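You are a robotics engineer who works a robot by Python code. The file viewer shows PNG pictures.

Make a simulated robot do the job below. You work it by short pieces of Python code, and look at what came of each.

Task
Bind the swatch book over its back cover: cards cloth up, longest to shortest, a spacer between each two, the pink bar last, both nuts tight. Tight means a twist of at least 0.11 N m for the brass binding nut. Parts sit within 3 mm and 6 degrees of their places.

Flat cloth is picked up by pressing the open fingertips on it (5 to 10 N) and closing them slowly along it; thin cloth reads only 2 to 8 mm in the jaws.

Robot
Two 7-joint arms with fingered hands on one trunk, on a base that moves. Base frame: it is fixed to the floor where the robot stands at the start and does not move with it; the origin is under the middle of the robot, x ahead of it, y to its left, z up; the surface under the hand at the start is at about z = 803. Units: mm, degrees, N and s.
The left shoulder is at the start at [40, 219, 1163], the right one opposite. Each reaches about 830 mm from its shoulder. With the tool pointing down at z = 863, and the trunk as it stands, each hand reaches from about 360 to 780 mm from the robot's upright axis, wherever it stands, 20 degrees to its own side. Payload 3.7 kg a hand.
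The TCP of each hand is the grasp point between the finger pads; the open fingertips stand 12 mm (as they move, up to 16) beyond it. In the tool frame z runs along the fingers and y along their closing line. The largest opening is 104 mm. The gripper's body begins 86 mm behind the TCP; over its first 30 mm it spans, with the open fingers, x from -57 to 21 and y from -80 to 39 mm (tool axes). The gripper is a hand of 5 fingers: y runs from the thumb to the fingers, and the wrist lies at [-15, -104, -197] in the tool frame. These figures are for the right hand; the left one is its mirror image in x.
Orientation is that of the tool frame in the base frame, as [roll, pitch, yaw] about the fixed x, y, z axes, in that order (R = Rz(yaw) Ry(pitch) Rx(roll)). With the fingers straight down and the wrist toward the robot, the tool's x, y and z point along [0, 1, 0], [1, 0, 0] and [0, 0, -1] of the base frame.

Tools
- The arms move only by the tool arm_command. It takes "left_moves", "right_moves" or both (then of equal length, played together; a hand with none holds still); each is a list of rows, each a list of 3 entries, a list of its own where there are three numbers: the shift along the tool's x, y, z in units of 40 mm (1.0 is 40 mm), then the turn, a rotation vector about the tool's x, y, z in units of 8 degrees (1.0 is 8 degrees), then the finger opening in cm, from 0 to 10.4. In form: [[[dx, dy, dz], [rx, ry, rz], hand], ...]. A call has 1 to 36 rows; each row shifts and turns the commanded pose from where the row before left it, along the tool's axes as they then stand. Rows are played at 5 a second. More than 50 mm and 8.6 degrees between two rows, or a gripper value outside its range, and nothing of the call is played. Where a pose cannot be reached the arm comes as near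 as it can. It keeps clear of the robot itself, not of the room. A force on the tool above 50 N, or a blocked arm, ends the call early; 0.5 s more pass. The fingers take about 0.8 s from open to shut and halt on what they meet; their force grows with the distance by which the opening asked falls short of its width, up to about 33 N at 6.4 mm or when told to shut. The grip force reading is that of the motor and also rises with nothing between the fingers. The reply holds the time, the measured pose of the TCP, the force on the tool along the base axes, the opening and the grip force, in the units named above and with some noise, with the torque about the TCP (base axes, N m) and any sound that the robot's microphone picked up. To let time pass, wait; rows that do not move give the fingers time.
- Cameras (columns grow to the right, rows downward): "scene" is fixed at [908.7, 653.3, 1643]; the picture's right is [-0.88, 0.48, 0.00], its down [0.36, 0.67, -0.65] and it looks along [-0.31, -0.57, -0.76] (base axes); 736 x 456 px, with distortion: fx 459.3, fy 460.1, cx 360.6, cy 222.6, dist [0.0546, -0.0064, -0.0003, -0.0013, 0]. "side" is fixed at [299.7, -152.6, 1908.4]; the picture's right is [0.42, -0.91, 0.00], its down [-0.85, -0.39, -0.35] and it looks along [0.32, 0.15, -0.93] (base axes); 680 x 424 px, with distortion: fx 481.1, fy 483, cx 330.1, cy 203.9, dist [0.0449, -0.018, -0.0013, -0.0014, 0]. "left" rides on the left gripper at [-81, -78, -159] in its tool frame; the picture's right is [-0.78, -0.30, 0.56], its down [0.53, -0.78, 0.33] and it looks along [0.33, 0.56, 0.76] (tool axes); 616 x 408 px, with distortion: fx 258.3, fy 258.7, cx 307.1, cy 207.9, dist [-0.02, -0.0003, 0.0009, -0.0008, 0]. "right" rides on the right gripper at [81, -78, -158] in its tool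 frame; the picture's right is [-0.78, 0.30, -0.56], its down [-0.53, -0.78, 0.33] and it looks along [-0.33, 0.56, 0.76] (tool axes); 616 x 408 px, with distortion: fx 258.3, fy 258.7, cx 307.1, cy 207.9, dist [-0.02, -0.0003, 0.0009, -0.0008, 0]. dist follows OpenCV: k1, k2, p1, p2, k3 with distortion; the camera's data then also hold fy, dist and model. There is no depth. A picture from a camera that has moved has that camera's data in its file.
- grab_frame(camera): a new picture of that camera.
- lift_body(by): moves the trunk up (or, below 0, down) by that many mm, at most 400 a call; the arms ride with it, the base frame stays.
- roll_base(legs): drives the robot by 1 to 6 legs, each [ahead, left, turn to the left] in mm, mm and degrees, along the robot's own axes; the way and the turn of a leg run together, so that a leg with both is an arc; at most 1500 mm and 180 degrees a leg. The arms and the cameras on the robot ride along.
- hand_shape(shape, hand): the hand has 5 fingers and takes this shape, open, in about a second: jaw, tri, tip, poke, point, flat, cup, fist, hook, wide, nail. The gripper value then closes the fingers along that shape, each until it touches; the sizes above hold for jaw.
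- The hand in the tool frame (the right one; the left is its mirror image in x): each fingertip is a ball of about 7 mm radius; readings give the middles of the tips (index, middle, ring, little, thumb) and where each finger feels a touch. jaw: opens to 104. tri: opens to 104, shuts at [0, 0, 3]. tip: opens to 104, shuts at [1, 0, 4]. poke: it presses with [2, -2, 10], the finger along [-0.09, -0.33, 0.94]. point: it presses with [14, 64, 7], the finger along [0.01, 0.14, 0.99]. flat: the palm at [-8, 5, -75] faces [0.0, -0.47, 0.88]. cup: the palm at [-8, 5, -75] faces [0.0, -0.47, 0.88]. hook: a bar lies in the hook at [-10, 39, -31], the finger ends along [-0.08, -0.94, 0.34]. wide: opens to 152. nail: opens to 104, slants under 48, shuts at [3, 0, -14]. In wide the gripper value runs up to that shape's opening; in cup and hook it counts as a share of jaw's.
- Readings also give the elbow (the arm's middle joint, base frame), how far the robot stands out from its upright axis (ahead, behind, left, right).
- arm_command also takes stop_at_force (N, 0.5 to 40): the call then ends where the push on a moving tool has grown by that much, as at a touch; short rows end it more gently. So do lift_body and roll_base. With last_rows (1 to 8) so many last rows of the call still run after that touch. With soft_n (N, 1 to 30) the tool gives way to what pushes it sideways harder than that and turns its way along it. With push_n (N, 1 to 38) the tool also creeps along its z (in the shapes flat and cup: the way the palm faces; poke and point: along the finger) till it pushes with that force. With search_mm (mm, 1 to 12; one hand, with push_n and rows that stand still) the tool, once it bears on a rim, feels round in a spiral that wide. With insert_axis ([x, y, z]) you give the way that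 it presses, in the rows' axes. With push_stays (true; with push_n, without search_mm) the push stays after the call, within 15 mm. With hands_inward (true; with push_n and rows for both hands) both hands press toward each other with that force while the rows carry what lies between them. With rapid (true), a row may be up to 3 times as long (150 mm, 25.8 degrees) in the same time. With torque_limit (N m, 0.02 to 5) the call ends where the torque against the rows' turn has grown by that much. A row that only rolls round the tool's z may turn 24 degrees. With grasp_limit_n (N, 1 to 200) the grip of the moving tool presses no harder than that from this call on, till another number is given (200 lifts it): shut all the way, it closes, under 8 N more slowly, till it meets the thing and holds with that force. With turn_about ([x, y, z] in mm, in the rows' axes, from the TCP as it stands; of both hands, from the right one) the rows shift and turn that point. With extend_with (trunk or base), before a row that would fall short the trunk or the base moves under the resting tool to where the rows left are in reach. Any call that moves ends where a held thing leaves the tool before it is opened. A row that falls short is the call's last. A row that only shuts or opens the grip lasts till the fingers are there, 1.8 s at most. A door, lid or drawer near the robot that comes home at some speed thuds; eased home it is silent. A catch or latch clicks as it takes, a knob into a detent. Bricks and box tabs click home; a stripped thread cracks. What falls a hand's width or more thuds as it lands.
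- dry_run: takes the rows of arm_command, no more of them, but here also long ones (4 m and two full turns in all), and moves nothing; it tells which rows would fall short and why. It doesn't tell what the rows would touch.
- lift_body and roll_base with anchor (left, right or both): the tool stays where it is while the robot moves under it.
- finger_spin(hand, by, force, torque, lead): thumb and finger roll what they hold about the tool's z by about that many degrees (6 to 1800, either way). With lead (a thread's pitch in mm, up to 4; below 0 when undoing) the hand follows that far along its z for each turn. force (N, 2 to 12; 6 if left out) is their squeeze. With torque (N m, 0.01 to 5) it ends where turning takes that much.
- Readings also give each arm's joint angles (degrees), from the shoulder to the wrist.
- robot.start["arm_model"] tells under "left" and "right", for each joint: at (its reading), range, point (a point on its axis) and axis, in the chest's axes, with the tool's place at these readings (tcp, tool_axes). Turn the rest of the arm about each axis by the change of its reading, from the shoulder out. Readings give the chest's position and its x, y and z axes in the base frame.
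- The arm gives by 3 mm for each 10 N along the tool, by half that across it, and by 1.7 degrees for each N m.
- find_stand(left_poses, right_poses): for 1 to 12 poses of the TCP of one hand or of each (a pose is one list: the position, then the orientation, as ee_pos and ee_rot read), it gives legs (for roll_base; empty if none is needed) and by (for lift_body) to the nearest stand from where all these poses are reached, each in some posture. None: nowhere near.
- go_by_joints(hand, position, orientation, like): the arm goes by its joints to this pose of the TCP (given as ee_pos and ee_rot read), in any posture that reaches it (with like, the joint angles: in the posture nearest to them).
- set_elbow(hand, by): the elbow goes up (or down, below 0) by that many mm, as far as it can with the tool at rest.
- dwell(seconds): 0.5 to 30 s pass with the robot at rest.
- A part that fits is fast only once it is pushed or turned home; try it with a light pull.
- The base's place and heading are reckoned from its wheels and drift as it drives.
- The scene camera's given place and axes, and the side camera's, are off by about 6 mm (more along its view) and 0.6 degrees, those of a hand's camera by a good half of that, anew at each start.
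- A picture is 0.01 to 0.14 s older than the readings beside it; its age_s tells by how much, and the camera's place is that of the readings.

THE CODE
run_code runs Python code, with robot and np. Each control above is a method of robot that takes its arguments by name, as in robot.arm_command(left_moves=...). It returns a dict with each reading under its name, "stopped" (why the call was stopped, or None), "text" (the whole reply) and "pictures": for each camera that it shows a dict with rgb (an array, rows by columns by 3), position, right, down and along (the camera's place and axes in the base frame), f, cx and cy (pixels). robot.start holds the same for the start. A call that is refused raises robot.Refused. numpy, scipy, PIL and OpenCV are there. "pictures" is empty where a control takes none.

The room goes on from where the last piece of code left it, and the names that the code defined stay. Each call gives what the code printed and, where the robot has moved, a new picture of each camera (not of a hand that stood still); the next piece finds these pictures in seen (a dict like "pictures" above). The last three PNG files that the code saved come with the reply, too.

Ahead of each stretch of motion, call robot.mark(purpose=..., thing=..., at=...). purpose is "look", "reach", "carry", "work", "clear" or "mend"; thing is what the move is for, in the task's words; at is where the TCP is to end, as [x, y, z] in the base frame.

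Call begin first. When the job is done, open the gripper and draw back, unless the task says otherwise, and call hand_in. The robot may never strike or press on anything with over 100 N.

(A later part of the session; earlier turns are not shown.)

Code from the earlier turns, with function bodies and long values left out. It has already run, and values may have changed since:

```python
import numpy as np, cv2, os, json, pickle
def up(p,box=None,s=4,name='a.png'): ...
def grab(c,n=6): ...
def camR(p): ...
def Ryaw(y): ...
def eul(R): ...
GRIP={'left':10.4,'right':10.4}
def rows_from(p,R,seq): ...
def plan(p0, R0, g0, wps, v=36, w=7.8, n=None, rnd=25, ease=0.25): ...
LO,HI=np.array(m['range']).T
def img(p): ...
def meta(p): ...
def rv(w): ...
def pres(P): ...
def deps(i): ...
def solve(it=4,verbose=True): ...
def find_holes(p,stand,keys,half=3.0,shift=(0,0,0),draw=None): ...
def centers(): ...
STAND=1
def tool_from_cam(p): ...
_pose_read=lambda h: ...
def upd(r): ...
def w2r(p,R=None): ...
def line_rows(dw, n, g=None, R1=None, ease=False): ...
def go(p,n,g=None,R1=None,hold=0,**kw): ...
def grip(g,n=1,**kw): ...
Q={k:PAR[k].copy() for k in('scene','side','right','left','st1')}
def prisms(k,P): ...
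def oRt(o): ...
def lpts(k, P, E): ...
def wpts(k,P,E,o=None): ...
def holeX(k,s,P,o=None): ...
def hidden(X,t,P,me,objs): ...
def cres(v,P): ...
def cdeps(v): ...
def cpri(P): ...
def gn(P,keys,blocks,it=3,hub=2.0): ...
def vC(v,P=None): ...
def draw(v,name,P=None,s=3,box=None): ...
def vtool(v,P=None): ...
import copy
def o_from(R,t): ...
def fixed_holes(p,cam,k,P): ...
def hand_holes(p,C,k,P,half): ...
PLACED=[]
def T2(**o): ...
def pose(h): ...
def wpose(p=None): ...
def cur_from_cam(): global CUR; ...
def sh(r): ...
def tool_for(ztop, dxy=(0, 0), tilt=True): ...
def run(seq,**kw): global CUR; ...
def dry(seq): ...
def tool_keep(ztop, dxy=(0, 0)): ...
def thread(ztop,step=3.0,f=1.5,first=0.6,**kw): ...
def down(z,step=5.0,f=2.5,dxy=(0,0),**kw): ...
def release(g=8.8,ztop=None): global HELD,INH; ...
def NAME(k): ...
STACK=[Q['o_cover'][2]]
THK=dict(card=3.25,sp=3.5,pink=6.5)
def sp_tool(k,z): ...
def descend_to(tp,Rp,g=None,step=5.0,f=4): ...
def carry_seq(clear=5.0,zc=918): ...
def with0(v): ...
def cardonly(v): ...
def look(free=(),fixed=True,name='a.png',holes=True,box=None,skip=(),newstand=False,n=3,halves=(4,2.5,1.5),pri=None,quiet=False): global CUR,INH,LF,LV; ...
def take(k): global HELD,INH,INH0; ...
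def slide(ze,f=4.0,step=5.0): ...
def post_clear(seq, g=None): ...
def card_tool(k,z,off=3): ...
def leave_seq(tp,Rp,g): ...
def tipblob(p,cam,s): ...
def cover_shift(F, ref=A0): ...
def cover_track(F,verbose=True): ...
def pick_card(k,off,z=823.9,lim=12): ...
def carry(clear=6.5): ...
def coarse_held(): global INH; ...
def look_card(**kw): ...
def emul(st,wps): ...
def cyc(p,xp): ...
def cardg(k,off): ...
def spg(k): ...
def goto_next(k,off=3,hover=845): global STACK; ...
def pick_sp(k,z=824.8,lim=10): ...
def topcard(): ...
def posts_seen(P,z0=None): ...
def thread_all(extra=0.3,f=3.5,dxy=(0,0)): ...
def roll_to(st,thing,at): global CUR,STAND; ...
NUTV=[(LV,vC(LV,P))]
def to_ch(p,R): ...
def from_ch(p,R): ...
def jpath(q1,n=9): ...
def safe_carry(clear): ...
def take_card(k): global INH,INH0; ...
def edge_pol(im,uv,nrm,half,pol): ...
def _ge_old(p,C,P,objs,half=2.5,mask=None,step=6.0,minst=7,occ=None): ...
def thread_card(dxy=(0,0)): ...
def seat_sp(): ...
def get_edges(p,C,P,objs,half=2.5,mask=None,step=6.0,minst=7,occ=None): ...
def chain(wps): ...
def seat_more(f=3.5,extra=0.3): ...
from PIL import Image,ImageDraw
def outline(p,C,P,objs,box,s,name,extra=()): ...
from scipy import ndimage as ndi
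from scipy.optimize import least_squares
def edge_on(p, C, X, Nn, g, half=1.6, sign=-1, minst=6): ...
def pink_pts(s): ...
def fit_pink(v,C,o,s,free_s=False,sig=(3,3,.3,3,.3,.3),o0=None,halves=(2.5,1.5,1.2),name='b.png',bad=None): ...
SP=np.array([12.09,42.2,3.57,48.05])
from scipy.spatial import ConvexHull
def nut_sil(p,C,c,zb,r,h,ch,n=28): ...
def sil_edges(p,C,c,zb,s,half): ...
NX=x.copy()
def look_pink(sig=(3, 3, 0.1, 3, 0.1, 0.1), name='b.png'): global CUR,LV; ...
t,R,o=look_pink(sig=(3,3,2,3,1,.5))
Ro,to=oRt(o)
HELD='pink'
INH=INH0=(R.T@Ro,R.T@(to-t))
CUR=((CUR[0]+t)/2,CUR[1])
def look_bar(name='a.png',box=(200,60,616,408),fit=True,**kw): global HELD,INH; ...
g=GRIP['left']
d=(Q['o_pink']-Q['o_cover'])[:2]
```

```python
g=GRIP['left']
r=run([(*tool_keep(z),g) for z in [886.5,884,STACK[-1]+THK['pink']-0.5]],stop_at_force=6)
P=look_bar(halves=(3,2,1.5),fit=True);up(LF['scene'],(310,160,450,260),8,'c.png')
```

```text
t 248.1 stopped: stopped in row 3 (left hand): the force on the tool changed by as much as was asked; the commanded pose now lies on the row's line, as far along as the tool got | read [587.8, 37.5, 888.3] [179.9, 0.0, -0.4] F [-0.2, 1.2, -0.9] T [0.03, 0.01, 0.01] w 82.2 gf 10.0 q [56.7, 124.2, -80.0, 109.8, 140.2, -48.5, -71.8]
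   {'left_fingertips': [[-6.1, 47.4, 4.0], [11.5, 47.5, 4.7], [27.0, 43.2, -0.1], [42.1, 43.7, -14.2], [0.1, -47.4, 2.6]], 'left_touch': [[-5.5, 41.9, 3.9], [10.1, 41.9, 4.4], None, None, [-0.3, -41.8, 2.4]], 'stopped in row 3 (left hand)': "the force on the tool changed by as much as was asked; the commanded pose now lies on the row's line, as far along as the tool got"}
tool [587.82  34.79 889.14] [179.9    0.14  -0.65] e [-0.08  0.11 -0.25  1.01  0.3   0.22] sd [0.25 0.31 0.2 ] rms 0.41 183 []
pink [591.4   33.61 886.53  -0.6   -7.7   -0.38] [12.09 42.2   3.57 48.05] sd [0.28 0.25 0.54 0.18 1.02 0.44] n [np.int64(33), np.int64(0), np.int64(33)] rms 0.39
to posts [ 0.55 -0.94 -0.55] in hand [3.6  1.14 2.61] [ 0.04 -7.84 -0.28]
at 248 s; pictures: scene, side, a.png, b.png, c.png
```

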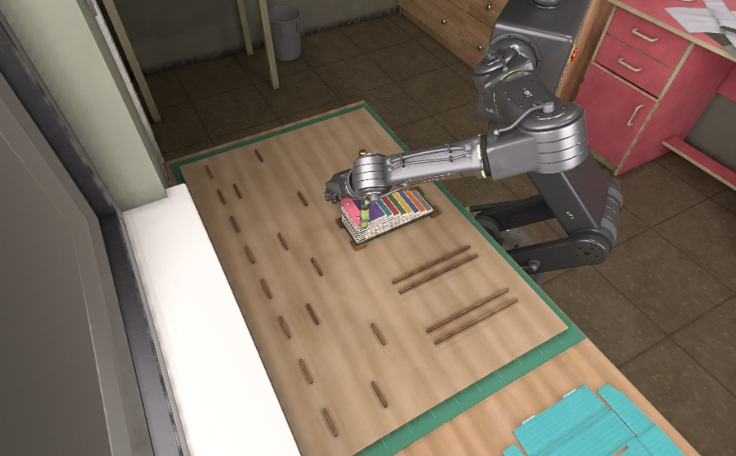

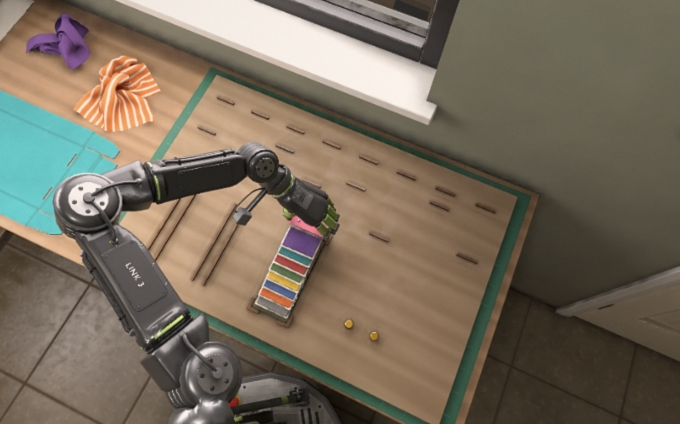

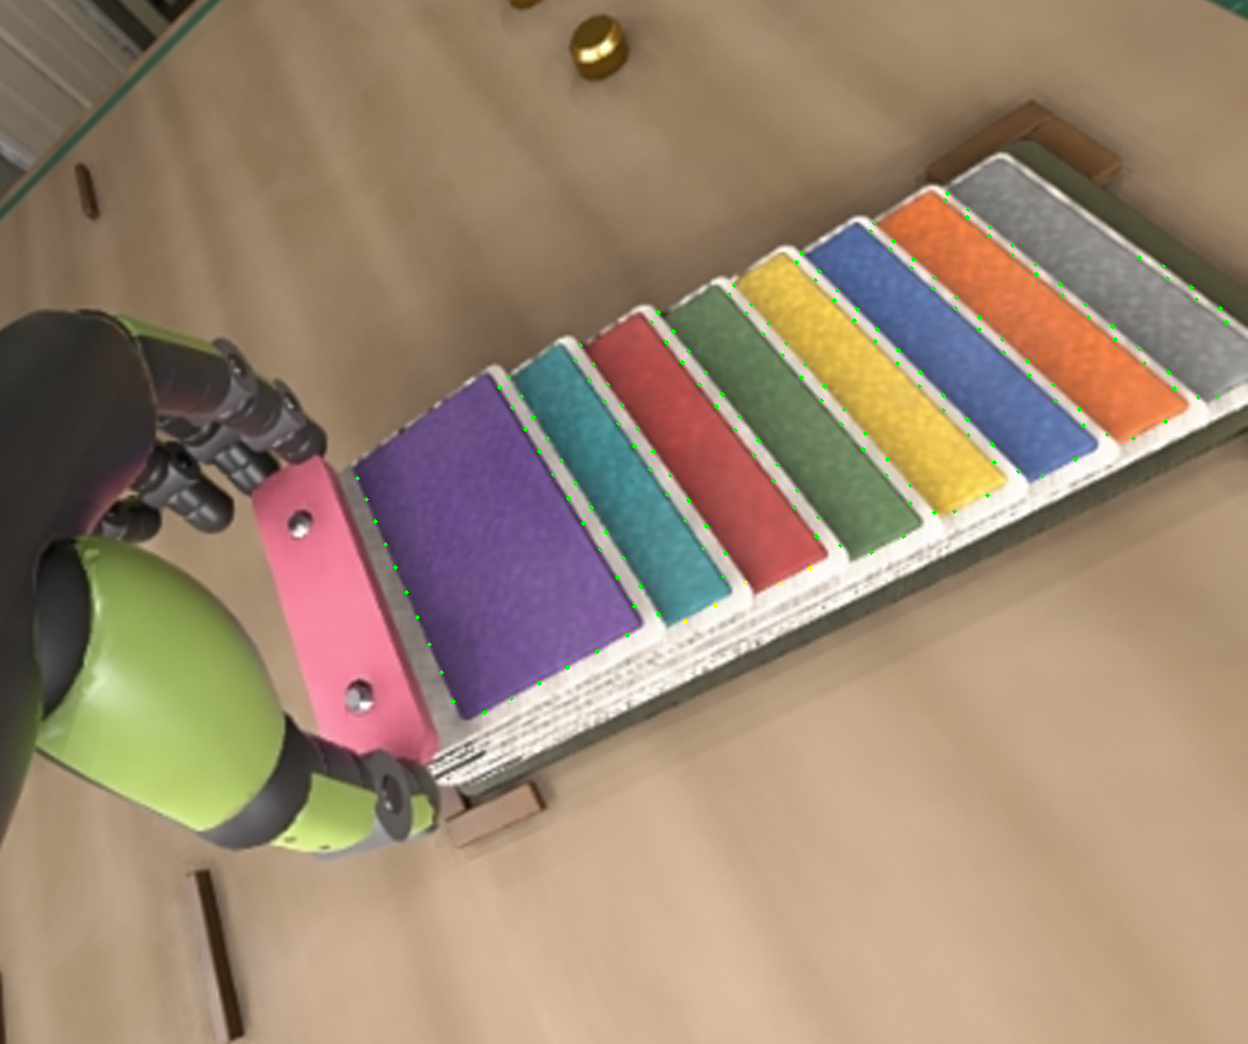

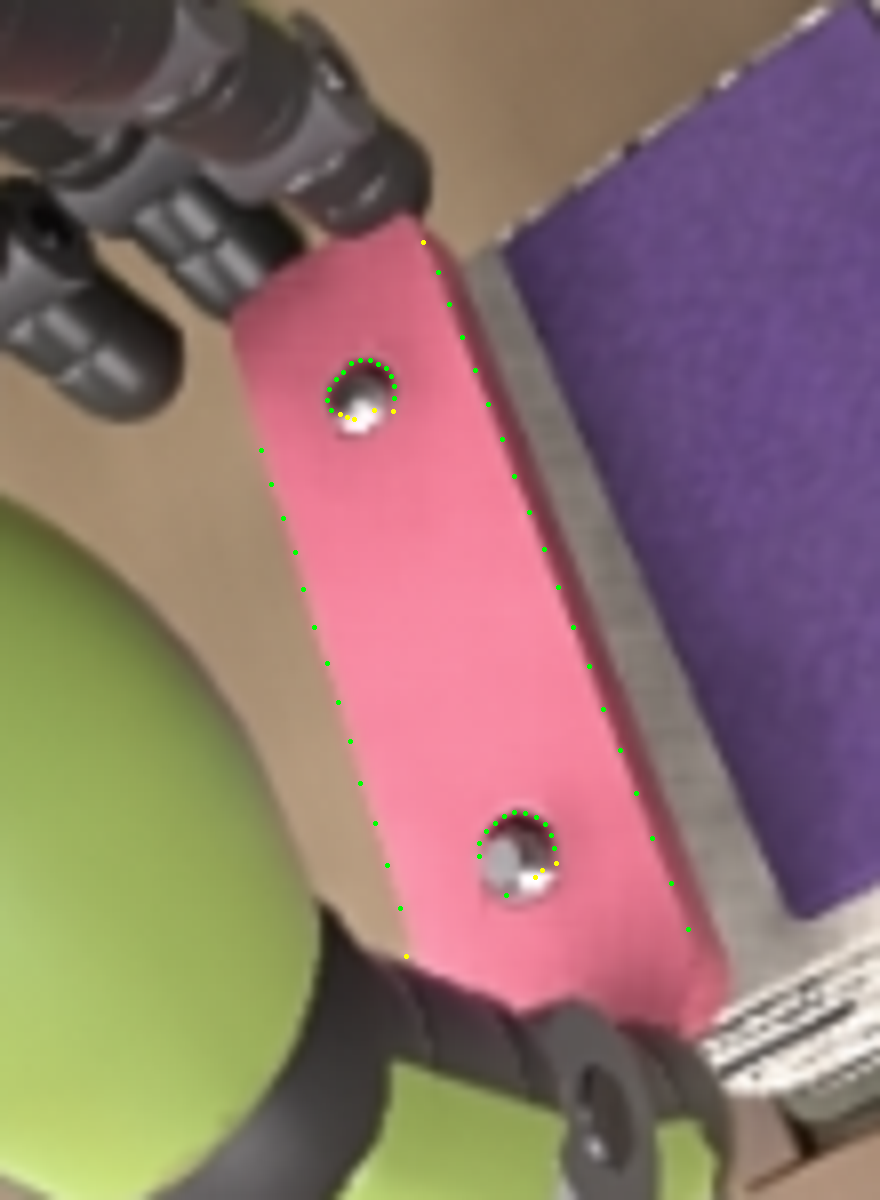

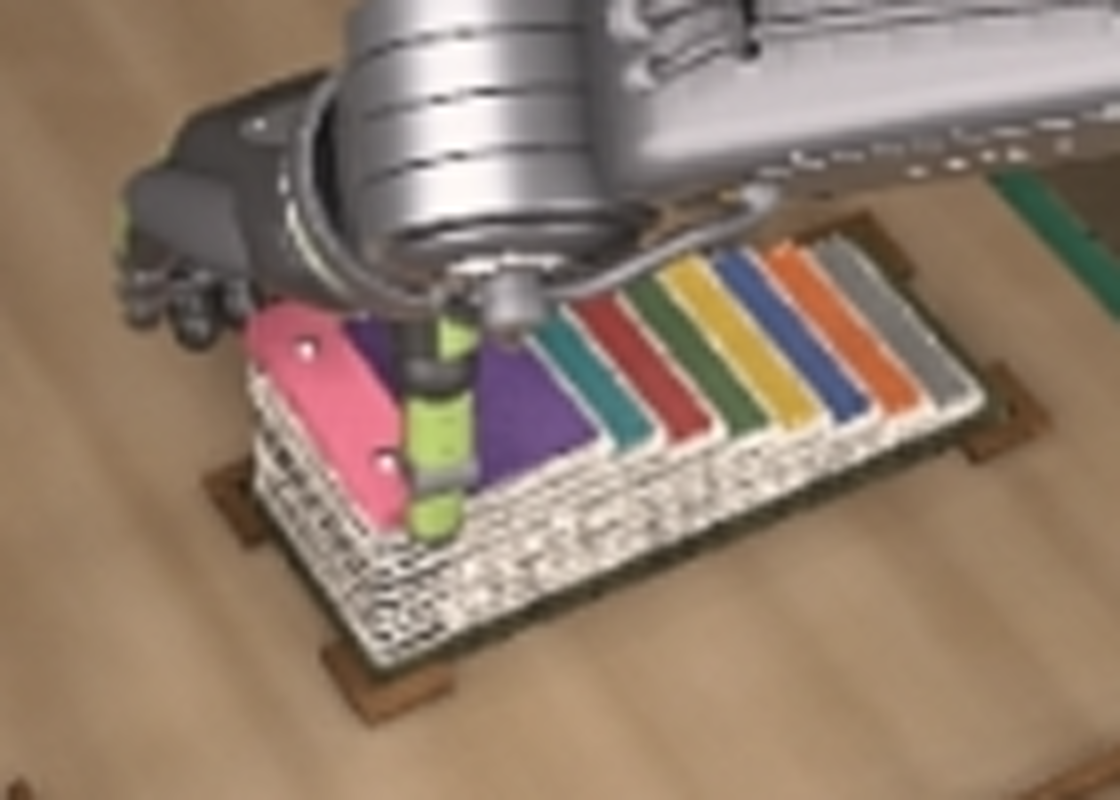

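```python
robot.mark(purpose='clear',thing='pink bar',at=[float(x) for x in CUR[0]+[0,0,20]])
r=run([(*CUR,9.4)])
HELD=None;Q['o_pink']=np.r_[Q['o_cover'][:2],882,0,0,0]
P=look(skip=['pink'],holes=False,fixed=False,box=(200,60,616,408),n=5,halves=(3,2,1.5))
o,_=fit_pink(LV,vC(LV,P),Q['o_pink'],SP,sig=(1,1,5,2,5,2),halves=(4,3,2,1.2),bad=lambda X,K:(K==1)&(X[:,1]>0))
up(LF['scene'],(310,160,450,260),8,'c.png')
```

```text
t 249.5 stopped: None | read [587.6, 37.4, 888.0] [179.8, 0.0, -0.4] F [0.4, -0.7, -1.2] T [0.02, 0.0, 0.03] w 94.7 gf 0.0 q [56.8, 124.3, -80.1, 109.8, 140.2, -48.5, -71.9]
   {'left_mean force': [0.04, 0.52, 0.06], 'left_fingertips': [[-5.4, 54.1, 3.8], [11.4, 54.4, 3.5], [27.3, 53.7, 1.2], [43.2, 52.0, -16.1], [0.6, -54.4, 3.7]]}
tool [587.53  34.65 888.93] [179.87   0.1   -0.67] e [-0.08  0.09 -0.26  1.02  0.29  0.08] sd [0.25 0.31 0.2 ] rms 0.42 182 []
pink [591.08  34.4  880.96   1.23  -0.24   0.48] [12.09 42.2   3.57 48.05] sd [0.62 0.54 1.27 0.46 1.41 1.02] n [np.int64(34), np.int64(0), np.int64(19)] rms 0.26
at 250 s; pictures: scene, left, side, a.png, b.png, c.png
```

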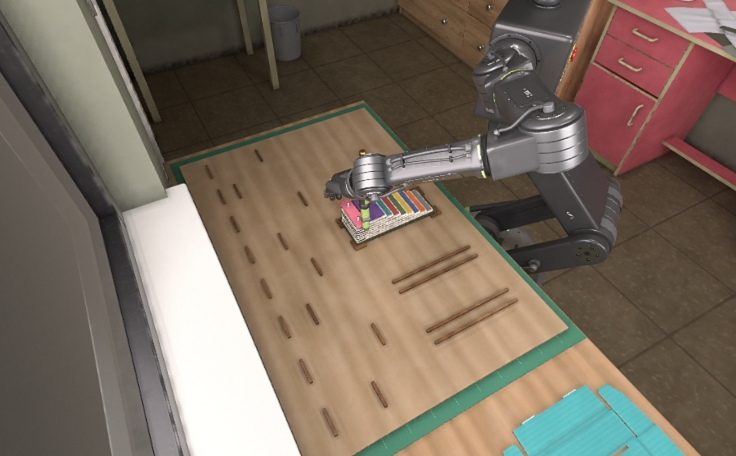

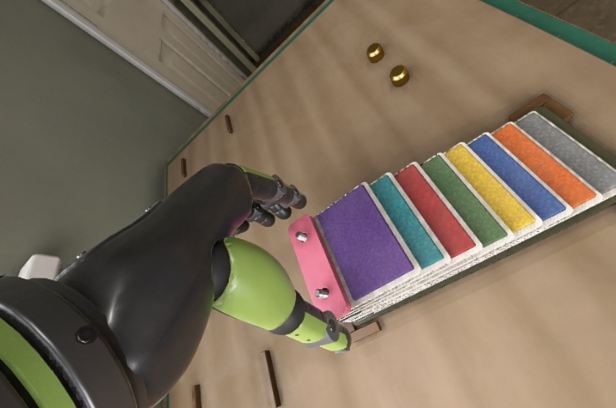

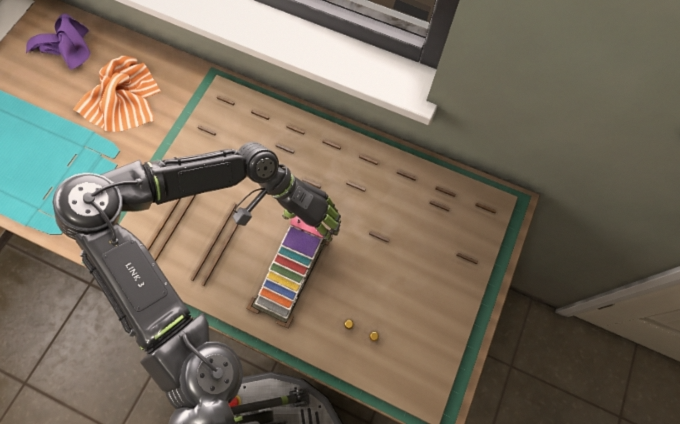

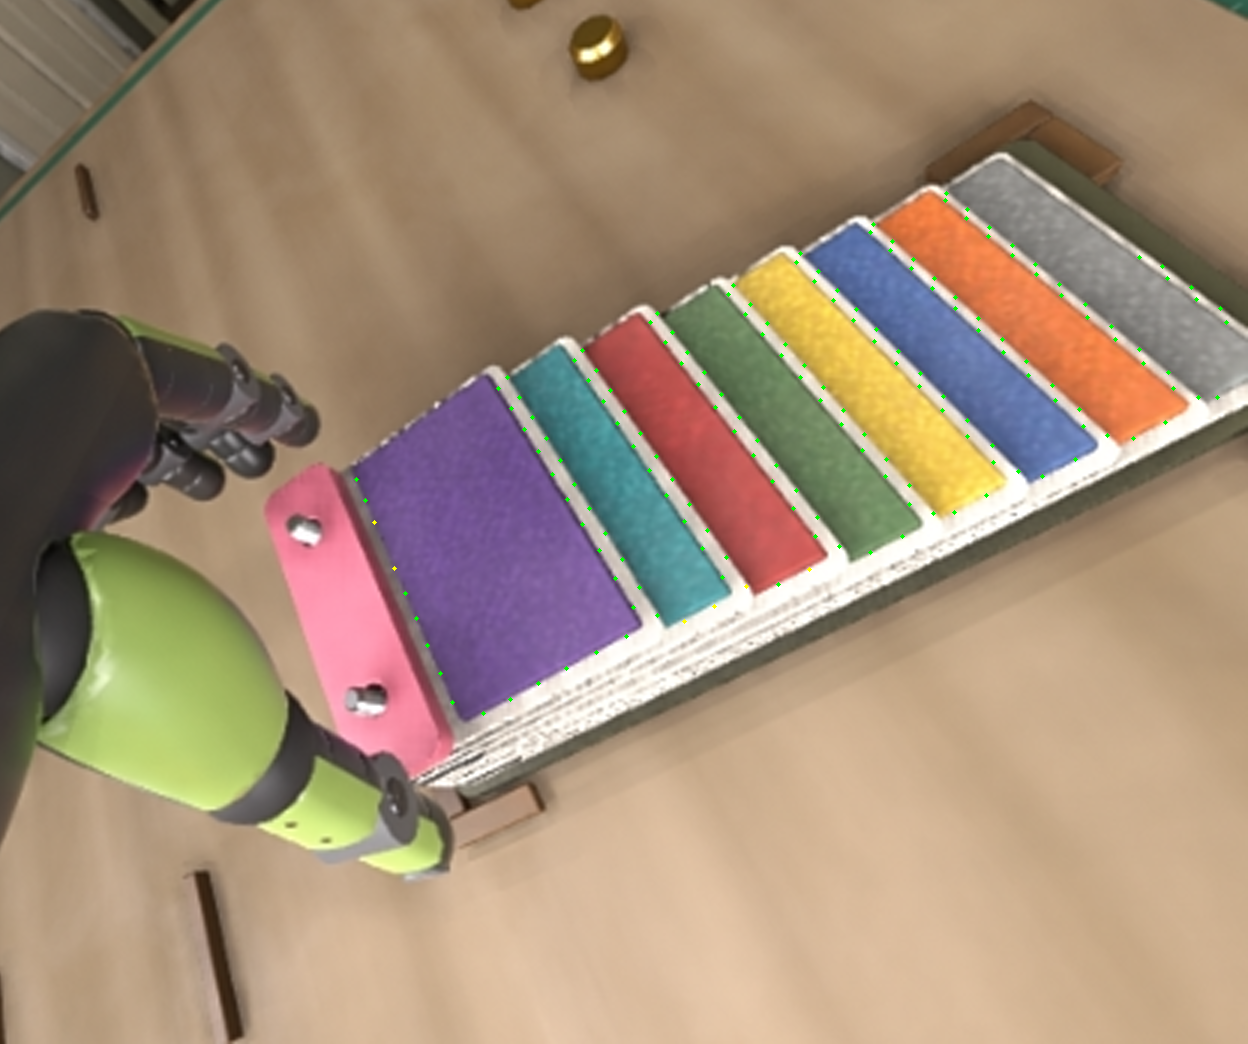

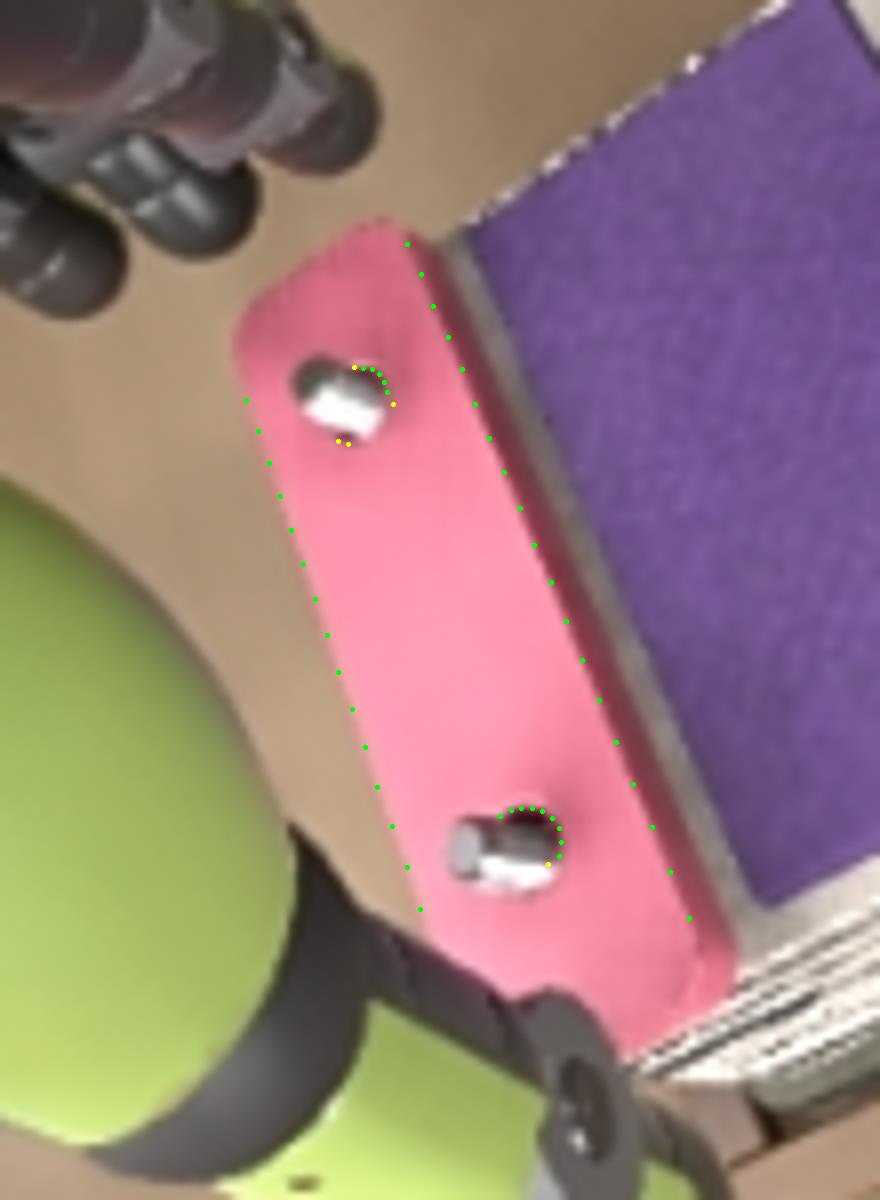

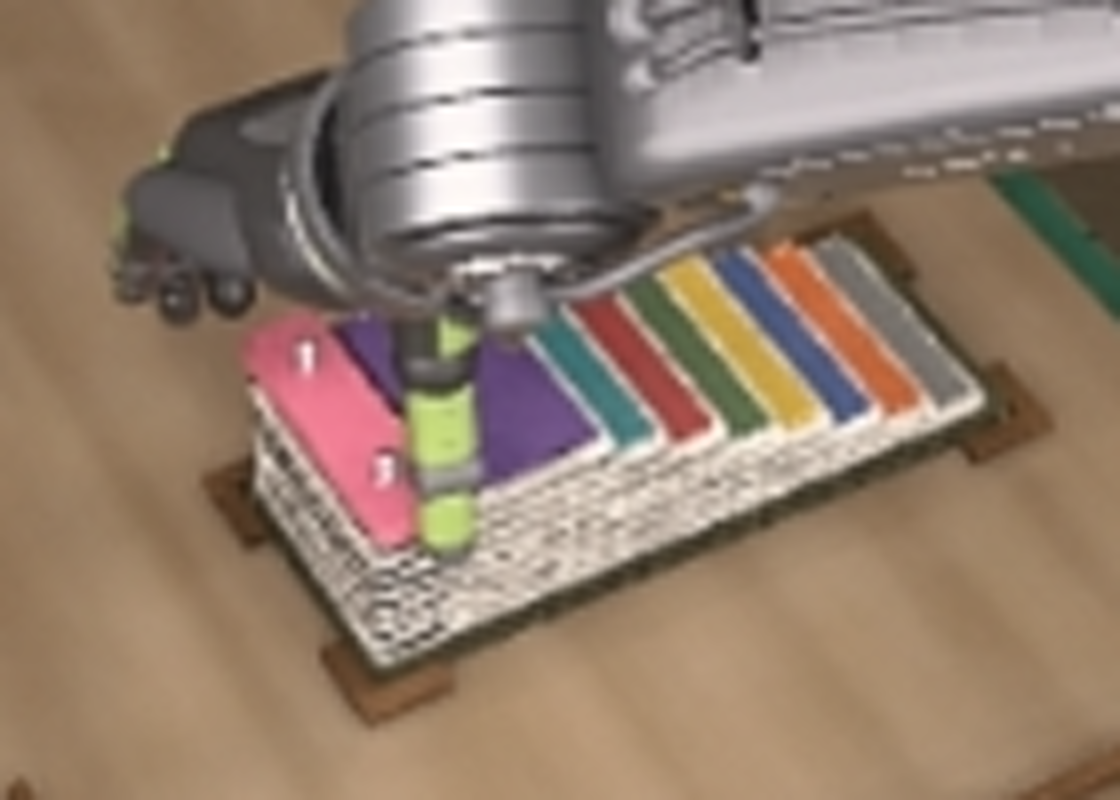

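```python
Q['o_pink']=np.r_[o[:3],o[3],0,0];PLACED.append('pink');STACK.append(881.0);INH=None
NUTV.append((LV,vC(LV,P)));POSTV=[(LV,vC(LV,P))]
print(LO,HI)
NUT={'A':NX[:2].copy(),'B':NX[2:4].copy()};PL=holeX('cover','L',Q)[:2];PR=holeX('cover','R',Q)[:2];print(PL,PR)
for n_ in 'AB':
  for yaw in (0,-10):
    for pn,pp in (('L',PL),('R',PR)):
        w=[(CUR[0]+[0,0,25],0),(np.r_[NUT[n_],860],yaw),(np.r_[NUT[n_]-[6,0],822],yaw),(np.r_[NUT[n_],900],yaw),(np.r_[pp,915],0),(np.r_[pp,892],0),(np.r_[pp,892],-40),(np.r_[pp,892],20)]
        print(n_,yaw,pn,chain(w)[:200])
```

```text
[ -66.  -23. -147.    2. -164. -115. -172.] [170. 147. 147. 144. 164. 115. 172.]
[590.87451502  58.57566654] [590.82548498  10.52433346]
A 0 L every row is in reach
A 0 R every row is in reach
A -10 L every row is in reach
A -10 R every row is in reach
B 0 L every row is in reach
B 0 R every row is in reach
B -10 L every row is in reach
B -10 R every row is in reach
at 250 s; pictures: scene, side
```

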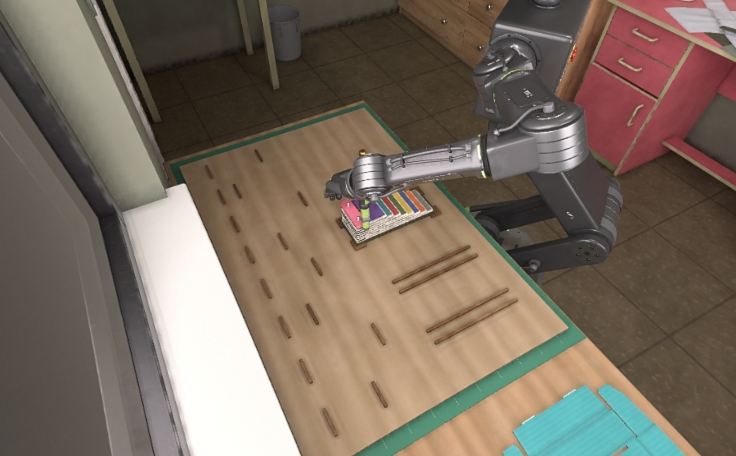

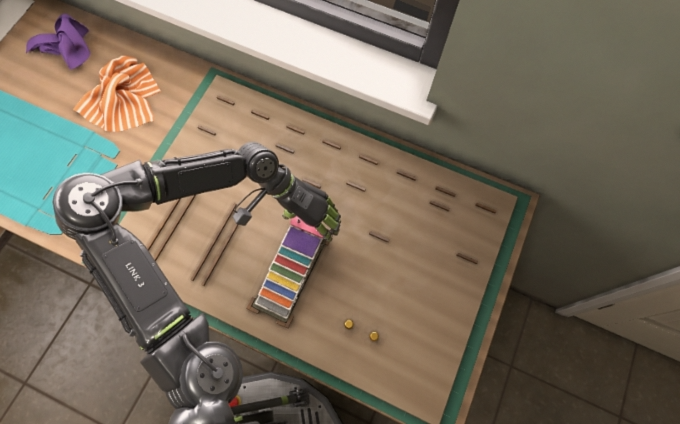

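```python
t,R=CUR;R0=Ryaw(0);tp=np.r_[NUT['B']+[1,0],850]
seq=[(t+[0,0,7],R,9.4)]+plan(t+[0,0,7],R,9.4,[(t+[-2,-1,24],None,None),(np.r_[t[0]-55,t[1]-85,908],R0,None),(tp+[14,22,22],R0,None),(tp,R0,9.4)],v=36,rnd=22)
pc=post_clear(seq);print(pc);print(np.array([s[0] for s in seq]).round())
txt=robot.dry_run(left_moves=rows_from(*CUR,seq))['text'].split('left fingertips')[0].strip();print(txt)
if pc>4 and txt.startswith('every'):
    robot.mark(purpose='reach',thing='brass binding nut',at=[float(tp[0]),float(tp[1]),825.0]);run(seq)
    r=upd(robot.hand_shape(shape='tip',hand='left'));print(r['text'])
```

```text
14.2
[[ 588.   35.  896.]
 [ 585.   32.  909.]
 [ 566.    3.  911.]
 [ 548.  -26.  909.]
 [ 530.  -55.  906.]
 [ 512.  -83.  898.]
 [ 494. -111.  890.]
 [ 477. -140.  882.]
 [ 458. -169.  872.]
 [ 447. -187.  858.]
 [ 442. -195.  850.]]
every row is in reach
t 252.9 stopped: None | read [442.9, -189.7, 849.4] [-179.9, 0.1, -0.1] F [0.4, 0.7, 0.4] T [-0.01, 0.01, 0.02] w 94.4 gf 0.1 q [-18.2, 99.4, -0.2, 137.4, 66.6, -36.0, 24.9]
   {'left_fingertips': [[-5.4, 54.1, 3.8], [11.4, 54.4, 3.5], [27.3, 53.7, 1.2], [42.8, 52.3, -16.8], [0.6, -54.4, 3.7]]}
clock: 253.8
left_ee_pos: [442.8, -189.8, 849.3]
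left_ee_rot: [-179.9, 0.1, 0.0]
left_force: [0.1, -0.6, 0.8]
left_ft_torque: [0.02, -0.01, 0.0]
left_grip_width: 98.0
left_finger_force: 0.0
left_shape: tip
left_fingertips: [[0.4, 57.7, 2.5], [8.9, -3.9, -46.2], [25.2, -8.0, -50.7], [36.1, -9.0, -57.6], [-0.1, -58.7, 1.8]]
left_joint angles: [-18.2, 99.4, -0.2, 137.4, 66.6, -35.9, 25.0]
left_elbow: [510.2, 187.8, 1145.1]
right_ee_pos: [129.5, -553.0, 1043.5]
right_ee_rot: [-180.0, 0.1, 34.9]
right_force: [-0.4, 0.2, 0.2]
right_ft_torque: [0.01, 0.01, 0.01]
right_grip_width: 103.6
right_finger_force: 0.2
right_shape: jaw
right_fingertips: [[5.8, 58.0, 2.4], [-11.7, 58.4, 3.7], [-27.7, 58.6, 0.0], [-43.1, 56.7, -19.2], [0.0, -58.6, 2.1]]
right_joint angles: [78.3, 46.6, -45.8, 118.8, -116.1, 108.1, -124.7]
right_elbow: [-175.0, -527.1, 1068.8]
trunk travel left (down, up): [-342.0, 129.0]
robot x, y, heading: [31.9, -61.0, -54.9]
stands out: [538.0, 379.0, 605.0, 516.0]
chest position: [32.5, -58.5, 1102.9]
chest axes: [[0.5727, -0.8198, -0.0009], [0.8198, 0.5727, -0.0006], [0.001, -0.0004, 1.0]]
at 254 s; pictures: scene, left, side
```

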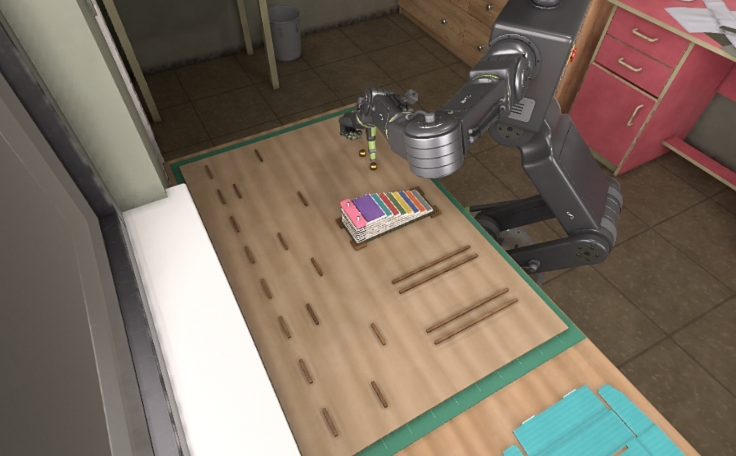

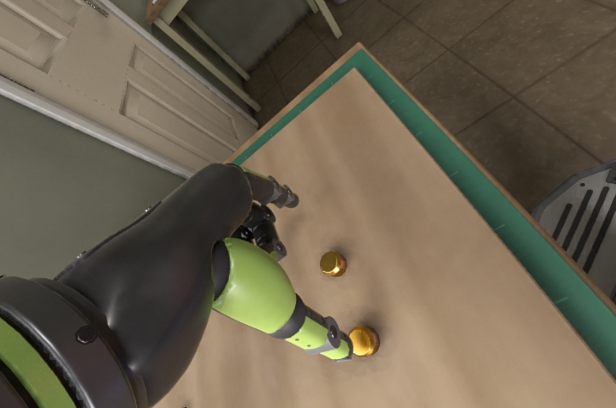

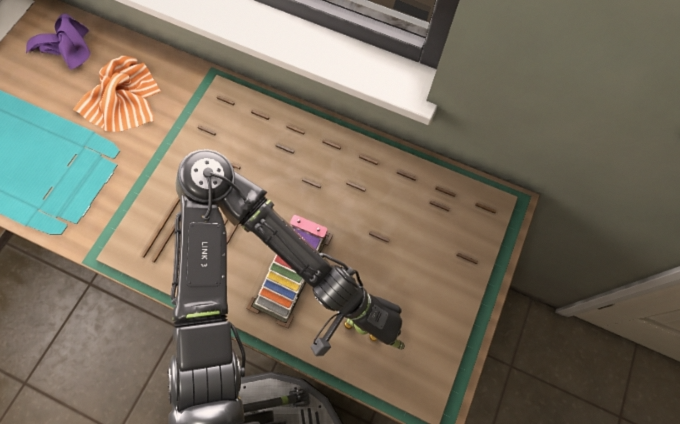

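```python
GRIP['left']=10.4;NS=np.array([9.53,13.05,1.05])
def raw_view(n=5):
    p=grab('left',n);m_=meta(p);m_['_R']=camR(p);P=copy.deepcopy(Q);P['e']=np.zeros(6);return dict(p=m_,full=p,cam='left',stand=STAND,pts={},lines={},edges={},e='e'),P
def fit_nut(v,C,c0,sig=(3,3,.5),name='b.png',halves=(5,3,1.5,1.2),keep=None):
    p=v['full'];x=np.array(c0,float);I=img(p)
    for half in halves:
        uv,N,ok=sil_edges(p,C,x[:2],x[2],NS,half)
        out=uv+N*2;co=np.array([ndi.map_coordinates(I[...,c],[out[:,1],out[:,0]],order=1) for c in range(3)]).T
        ok&=(co[:,0]>co[:,1]*1.08)&(co[:,0]>70)
        if keep is not None: ok&=keep(N)
        def f(x):
            U,_=nut_sil(p,C,x[:2],x[2],*NS);return np.r_[((U@N.T).max(0)-(uv*N).sum(1))[ok]/0.35,(x-c0)/np.array(sig)]
        r=least_squares(f,x,loss='soft_l1');x=r.x
    sd=np.sqrt(np.diag(np.linalg.inv(r.jac.T@r.jac)));print('nut base',x.round(2),'sd',sd.round(2),'n',ok.sum(),'rms',(r.fun[:-3].std()*.35).round(2))
    if name:
        U,_=nut_sil(p,C,x[:2],x[2],*NS);c=U.mean(0).round().astype(int);hs=45;sc=10;box=(c[0]-hs,c[1]-hs,c[0]+hs,c[1]+hs)
        im=Image.fromarray(p['rgb']).crop(box).resize((2*hs*sc,)*2,Image.BICUBIC);d=ImageDraw.Draw(im);H=U[ConvexHull(U).vertices];H=np.vstack([H,H[:1]])
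        d.line([tuple(u) for u in (H-box[:2]+.5)*sc],fill=(0,255,255))
        for u in (uv[ok]-box[:2]+.5)*sc: d.ellipse([u[0]-2,u[1]-2,u[0]+2,u[1]+2],fill=(0,255,0))
        im.save(name)
    return x
v,P=raw_view();t,R=vtool(v,P);x=fit_nut(v,vC(v,P),np.r_[NUT['B'],812.9]);print(t.round(2),eul(R).round(2),'in tool',(R.T@(x-t)).round(2))
```

```text
nut base [ 441.39 -194.1   812.65] sd [0.23 0.23 0.52] n 27 rms 0.18
[ 443.77 -193.9   848.38] [-179.81   -0.02    0.01] in tool [-2.39  0.32 35.73]
at 256 s; pictures: b.png
```

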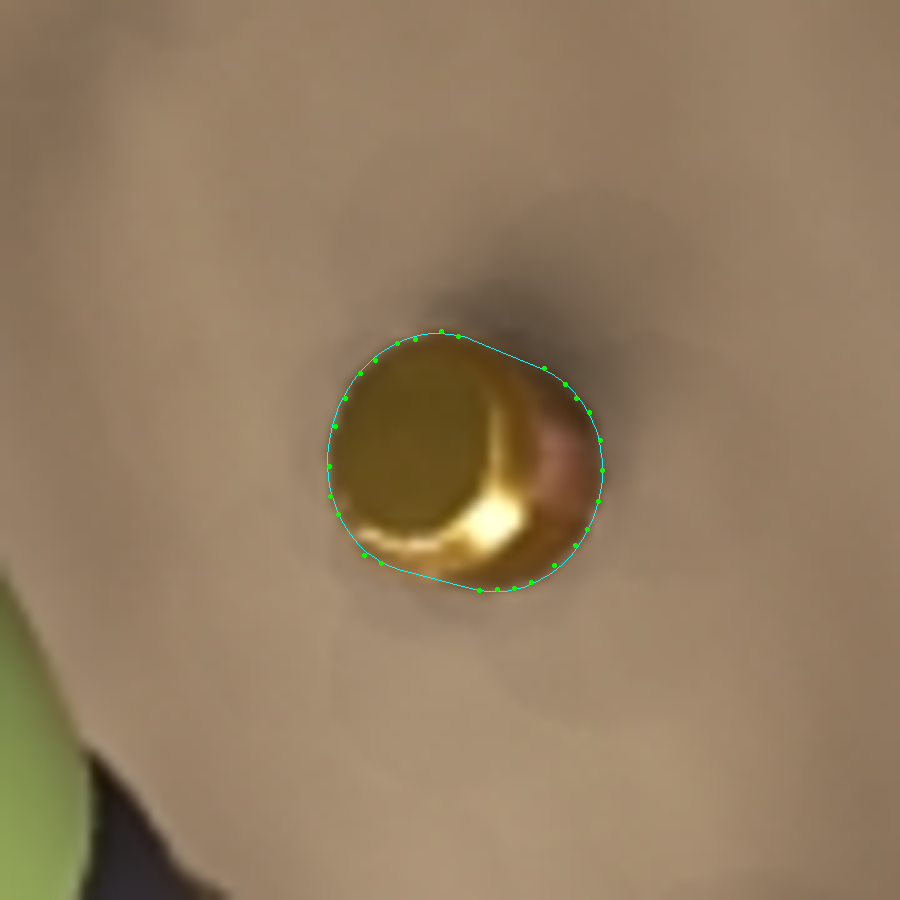

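```python
CUR=(t,R)
def down_to_nut(x,g=3.0,zb=12.4,slow=True):
    t,R=CUR;R0=Ryaw(0);tp=np.r_[x[0]+0.5,x[1],x[2]+zb]
    zs=([t[2]-2,t[2]-5]+list(np.linspace(t[2]-5,tp[2],5)[1:])) if slow else list(np.linspace(t[2],tp[2],5)[1:])
    return run([(np.r_[tp[:2],z],R0,g) for z in zs],stop_at_force=3)
r=down_to_nut(x)
v,P=raw_view();t,R=vtool(v,P);x=fit_nut(v,vC(v,P),x,sig=(3,3,1.0));print(t.round(2),eul(R).round(2),'in tool',(R.T@(x-t)).round(2))
```

```text
t 259.7 stopped: None | read [440.4, -190.4, 824.0] [-179.9, 0.1, -0.1] F [-0.1, 0.8, -0.1] T [-0.01, -0.03, 0.0] w 27.5 gf 0.0 q [-31.5, 100.0, 7.3, 136.4, 58.4, -32.9, 30.4]
   {'left_fingertips': [[-0.1, 21.6, 4.2], [8.9, -3.3, -47.0], [24.7, -7.4, -55.2], [36.2, -7.4, -61.6], [-0.1, -22.9, 2.9]]}
nut base [ 441.39 -192.26  810.79] sd [0.44 0.41 0.9 ] n 28 rms 0.26
[ 440.8  -191.8   824.14] [-179.74    0.     -0.07] in tool [ 0.59  0.52 13.35]
at 260 s; pictures: scene, left, side, b.png
```

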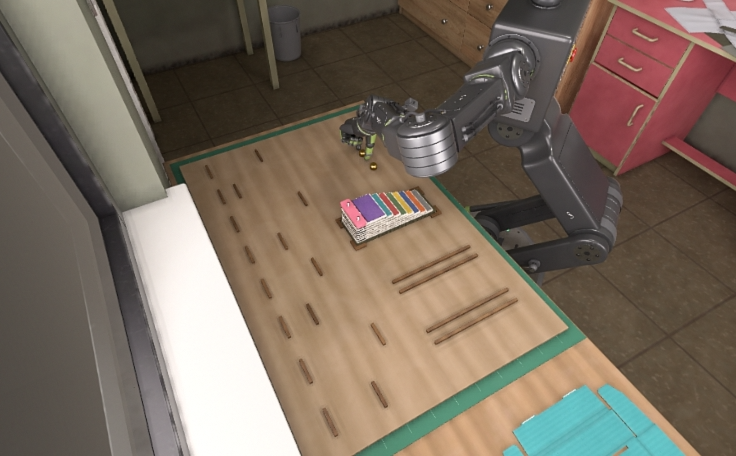

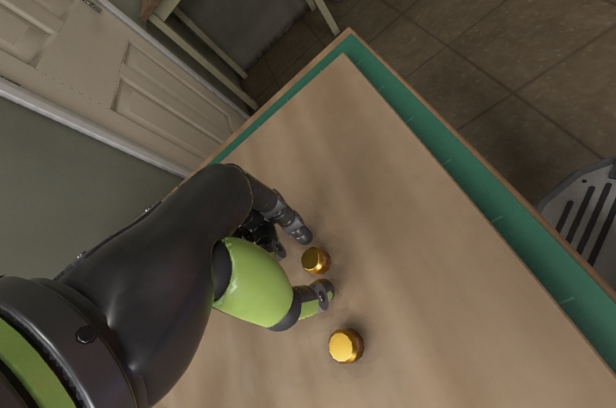

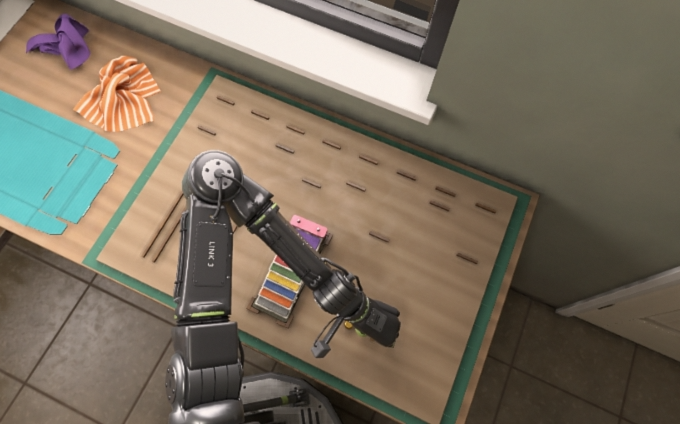

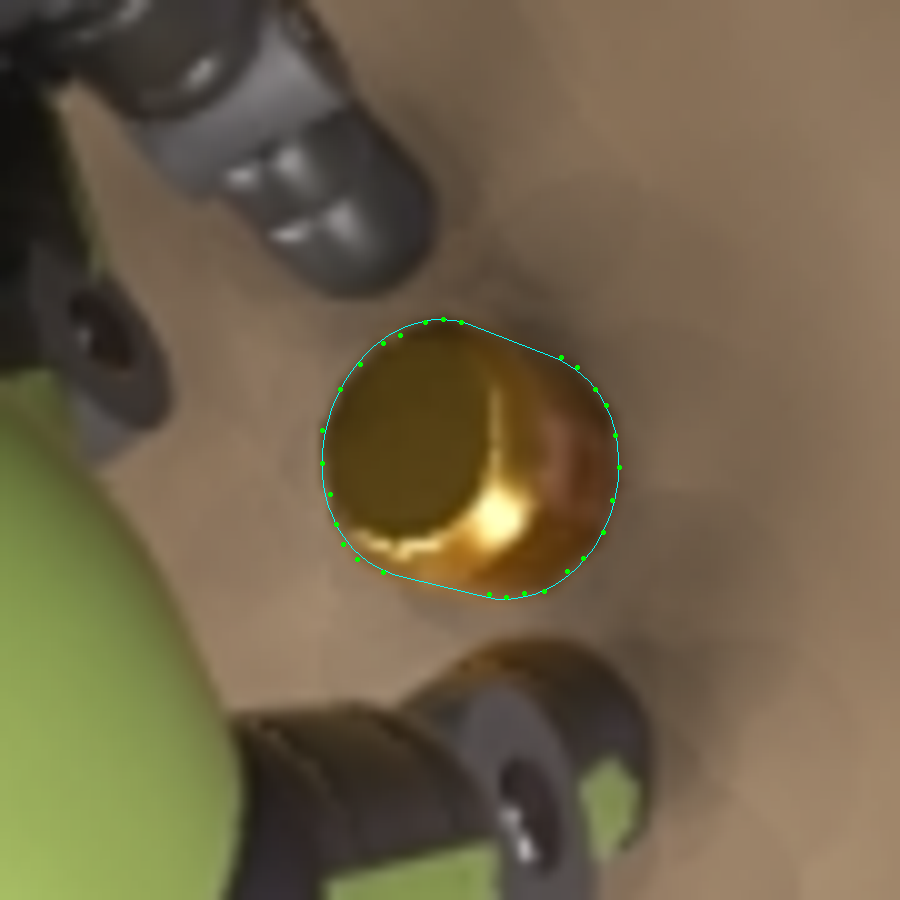

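```python
CUR=(t,R)
r=run([(t+[0.3,0,-0.7],R,1.0)],grasp_limit_n=7)
v,P=raw_view();t,R=vtool(v,P);x=fit_nut(v,vC(v,P),t+R@[0,0,12],sig=(3,3,.4));print(t.round(2),eul(R).round(2),'in tool',(R.T@(x-t)).round(2))
```

```text
t 261.0 stopped: None | read [442.2, -190.7, 823.9] [-179.9, 0.1, 0.0] F [-0.1, 0.4, 0.1] T [-0.04, -0.01, 0.0] w 16.0 gf 3.4 q [-32.0, 100.1, 7.5, 136.2, 58.2, -32.6, 30.5]
   {'left_fingertips': [[0.3, 14.2, 4.6], [9.3, -4.0, -52.9], [25.1, -6.9, -60.1], [36.1, -7.7, -66.0], [-0.1, -15.9, 3.1]], 'left_touch': [[-1.9, 9.7, 4.9], None, None, None, [-2.3, -10.7, 2.1]]}
nut base [ 441.28 -193.89  812.11] sd [0.2  0.21 0.38] n 20 rms 0.33
[ 442.61 -193.97  824.13] [-179.84    0.11    0.02] in tool [-1.31 -0.05 12.02]
at 261 s; pictures: scene, left, side, b.png
```

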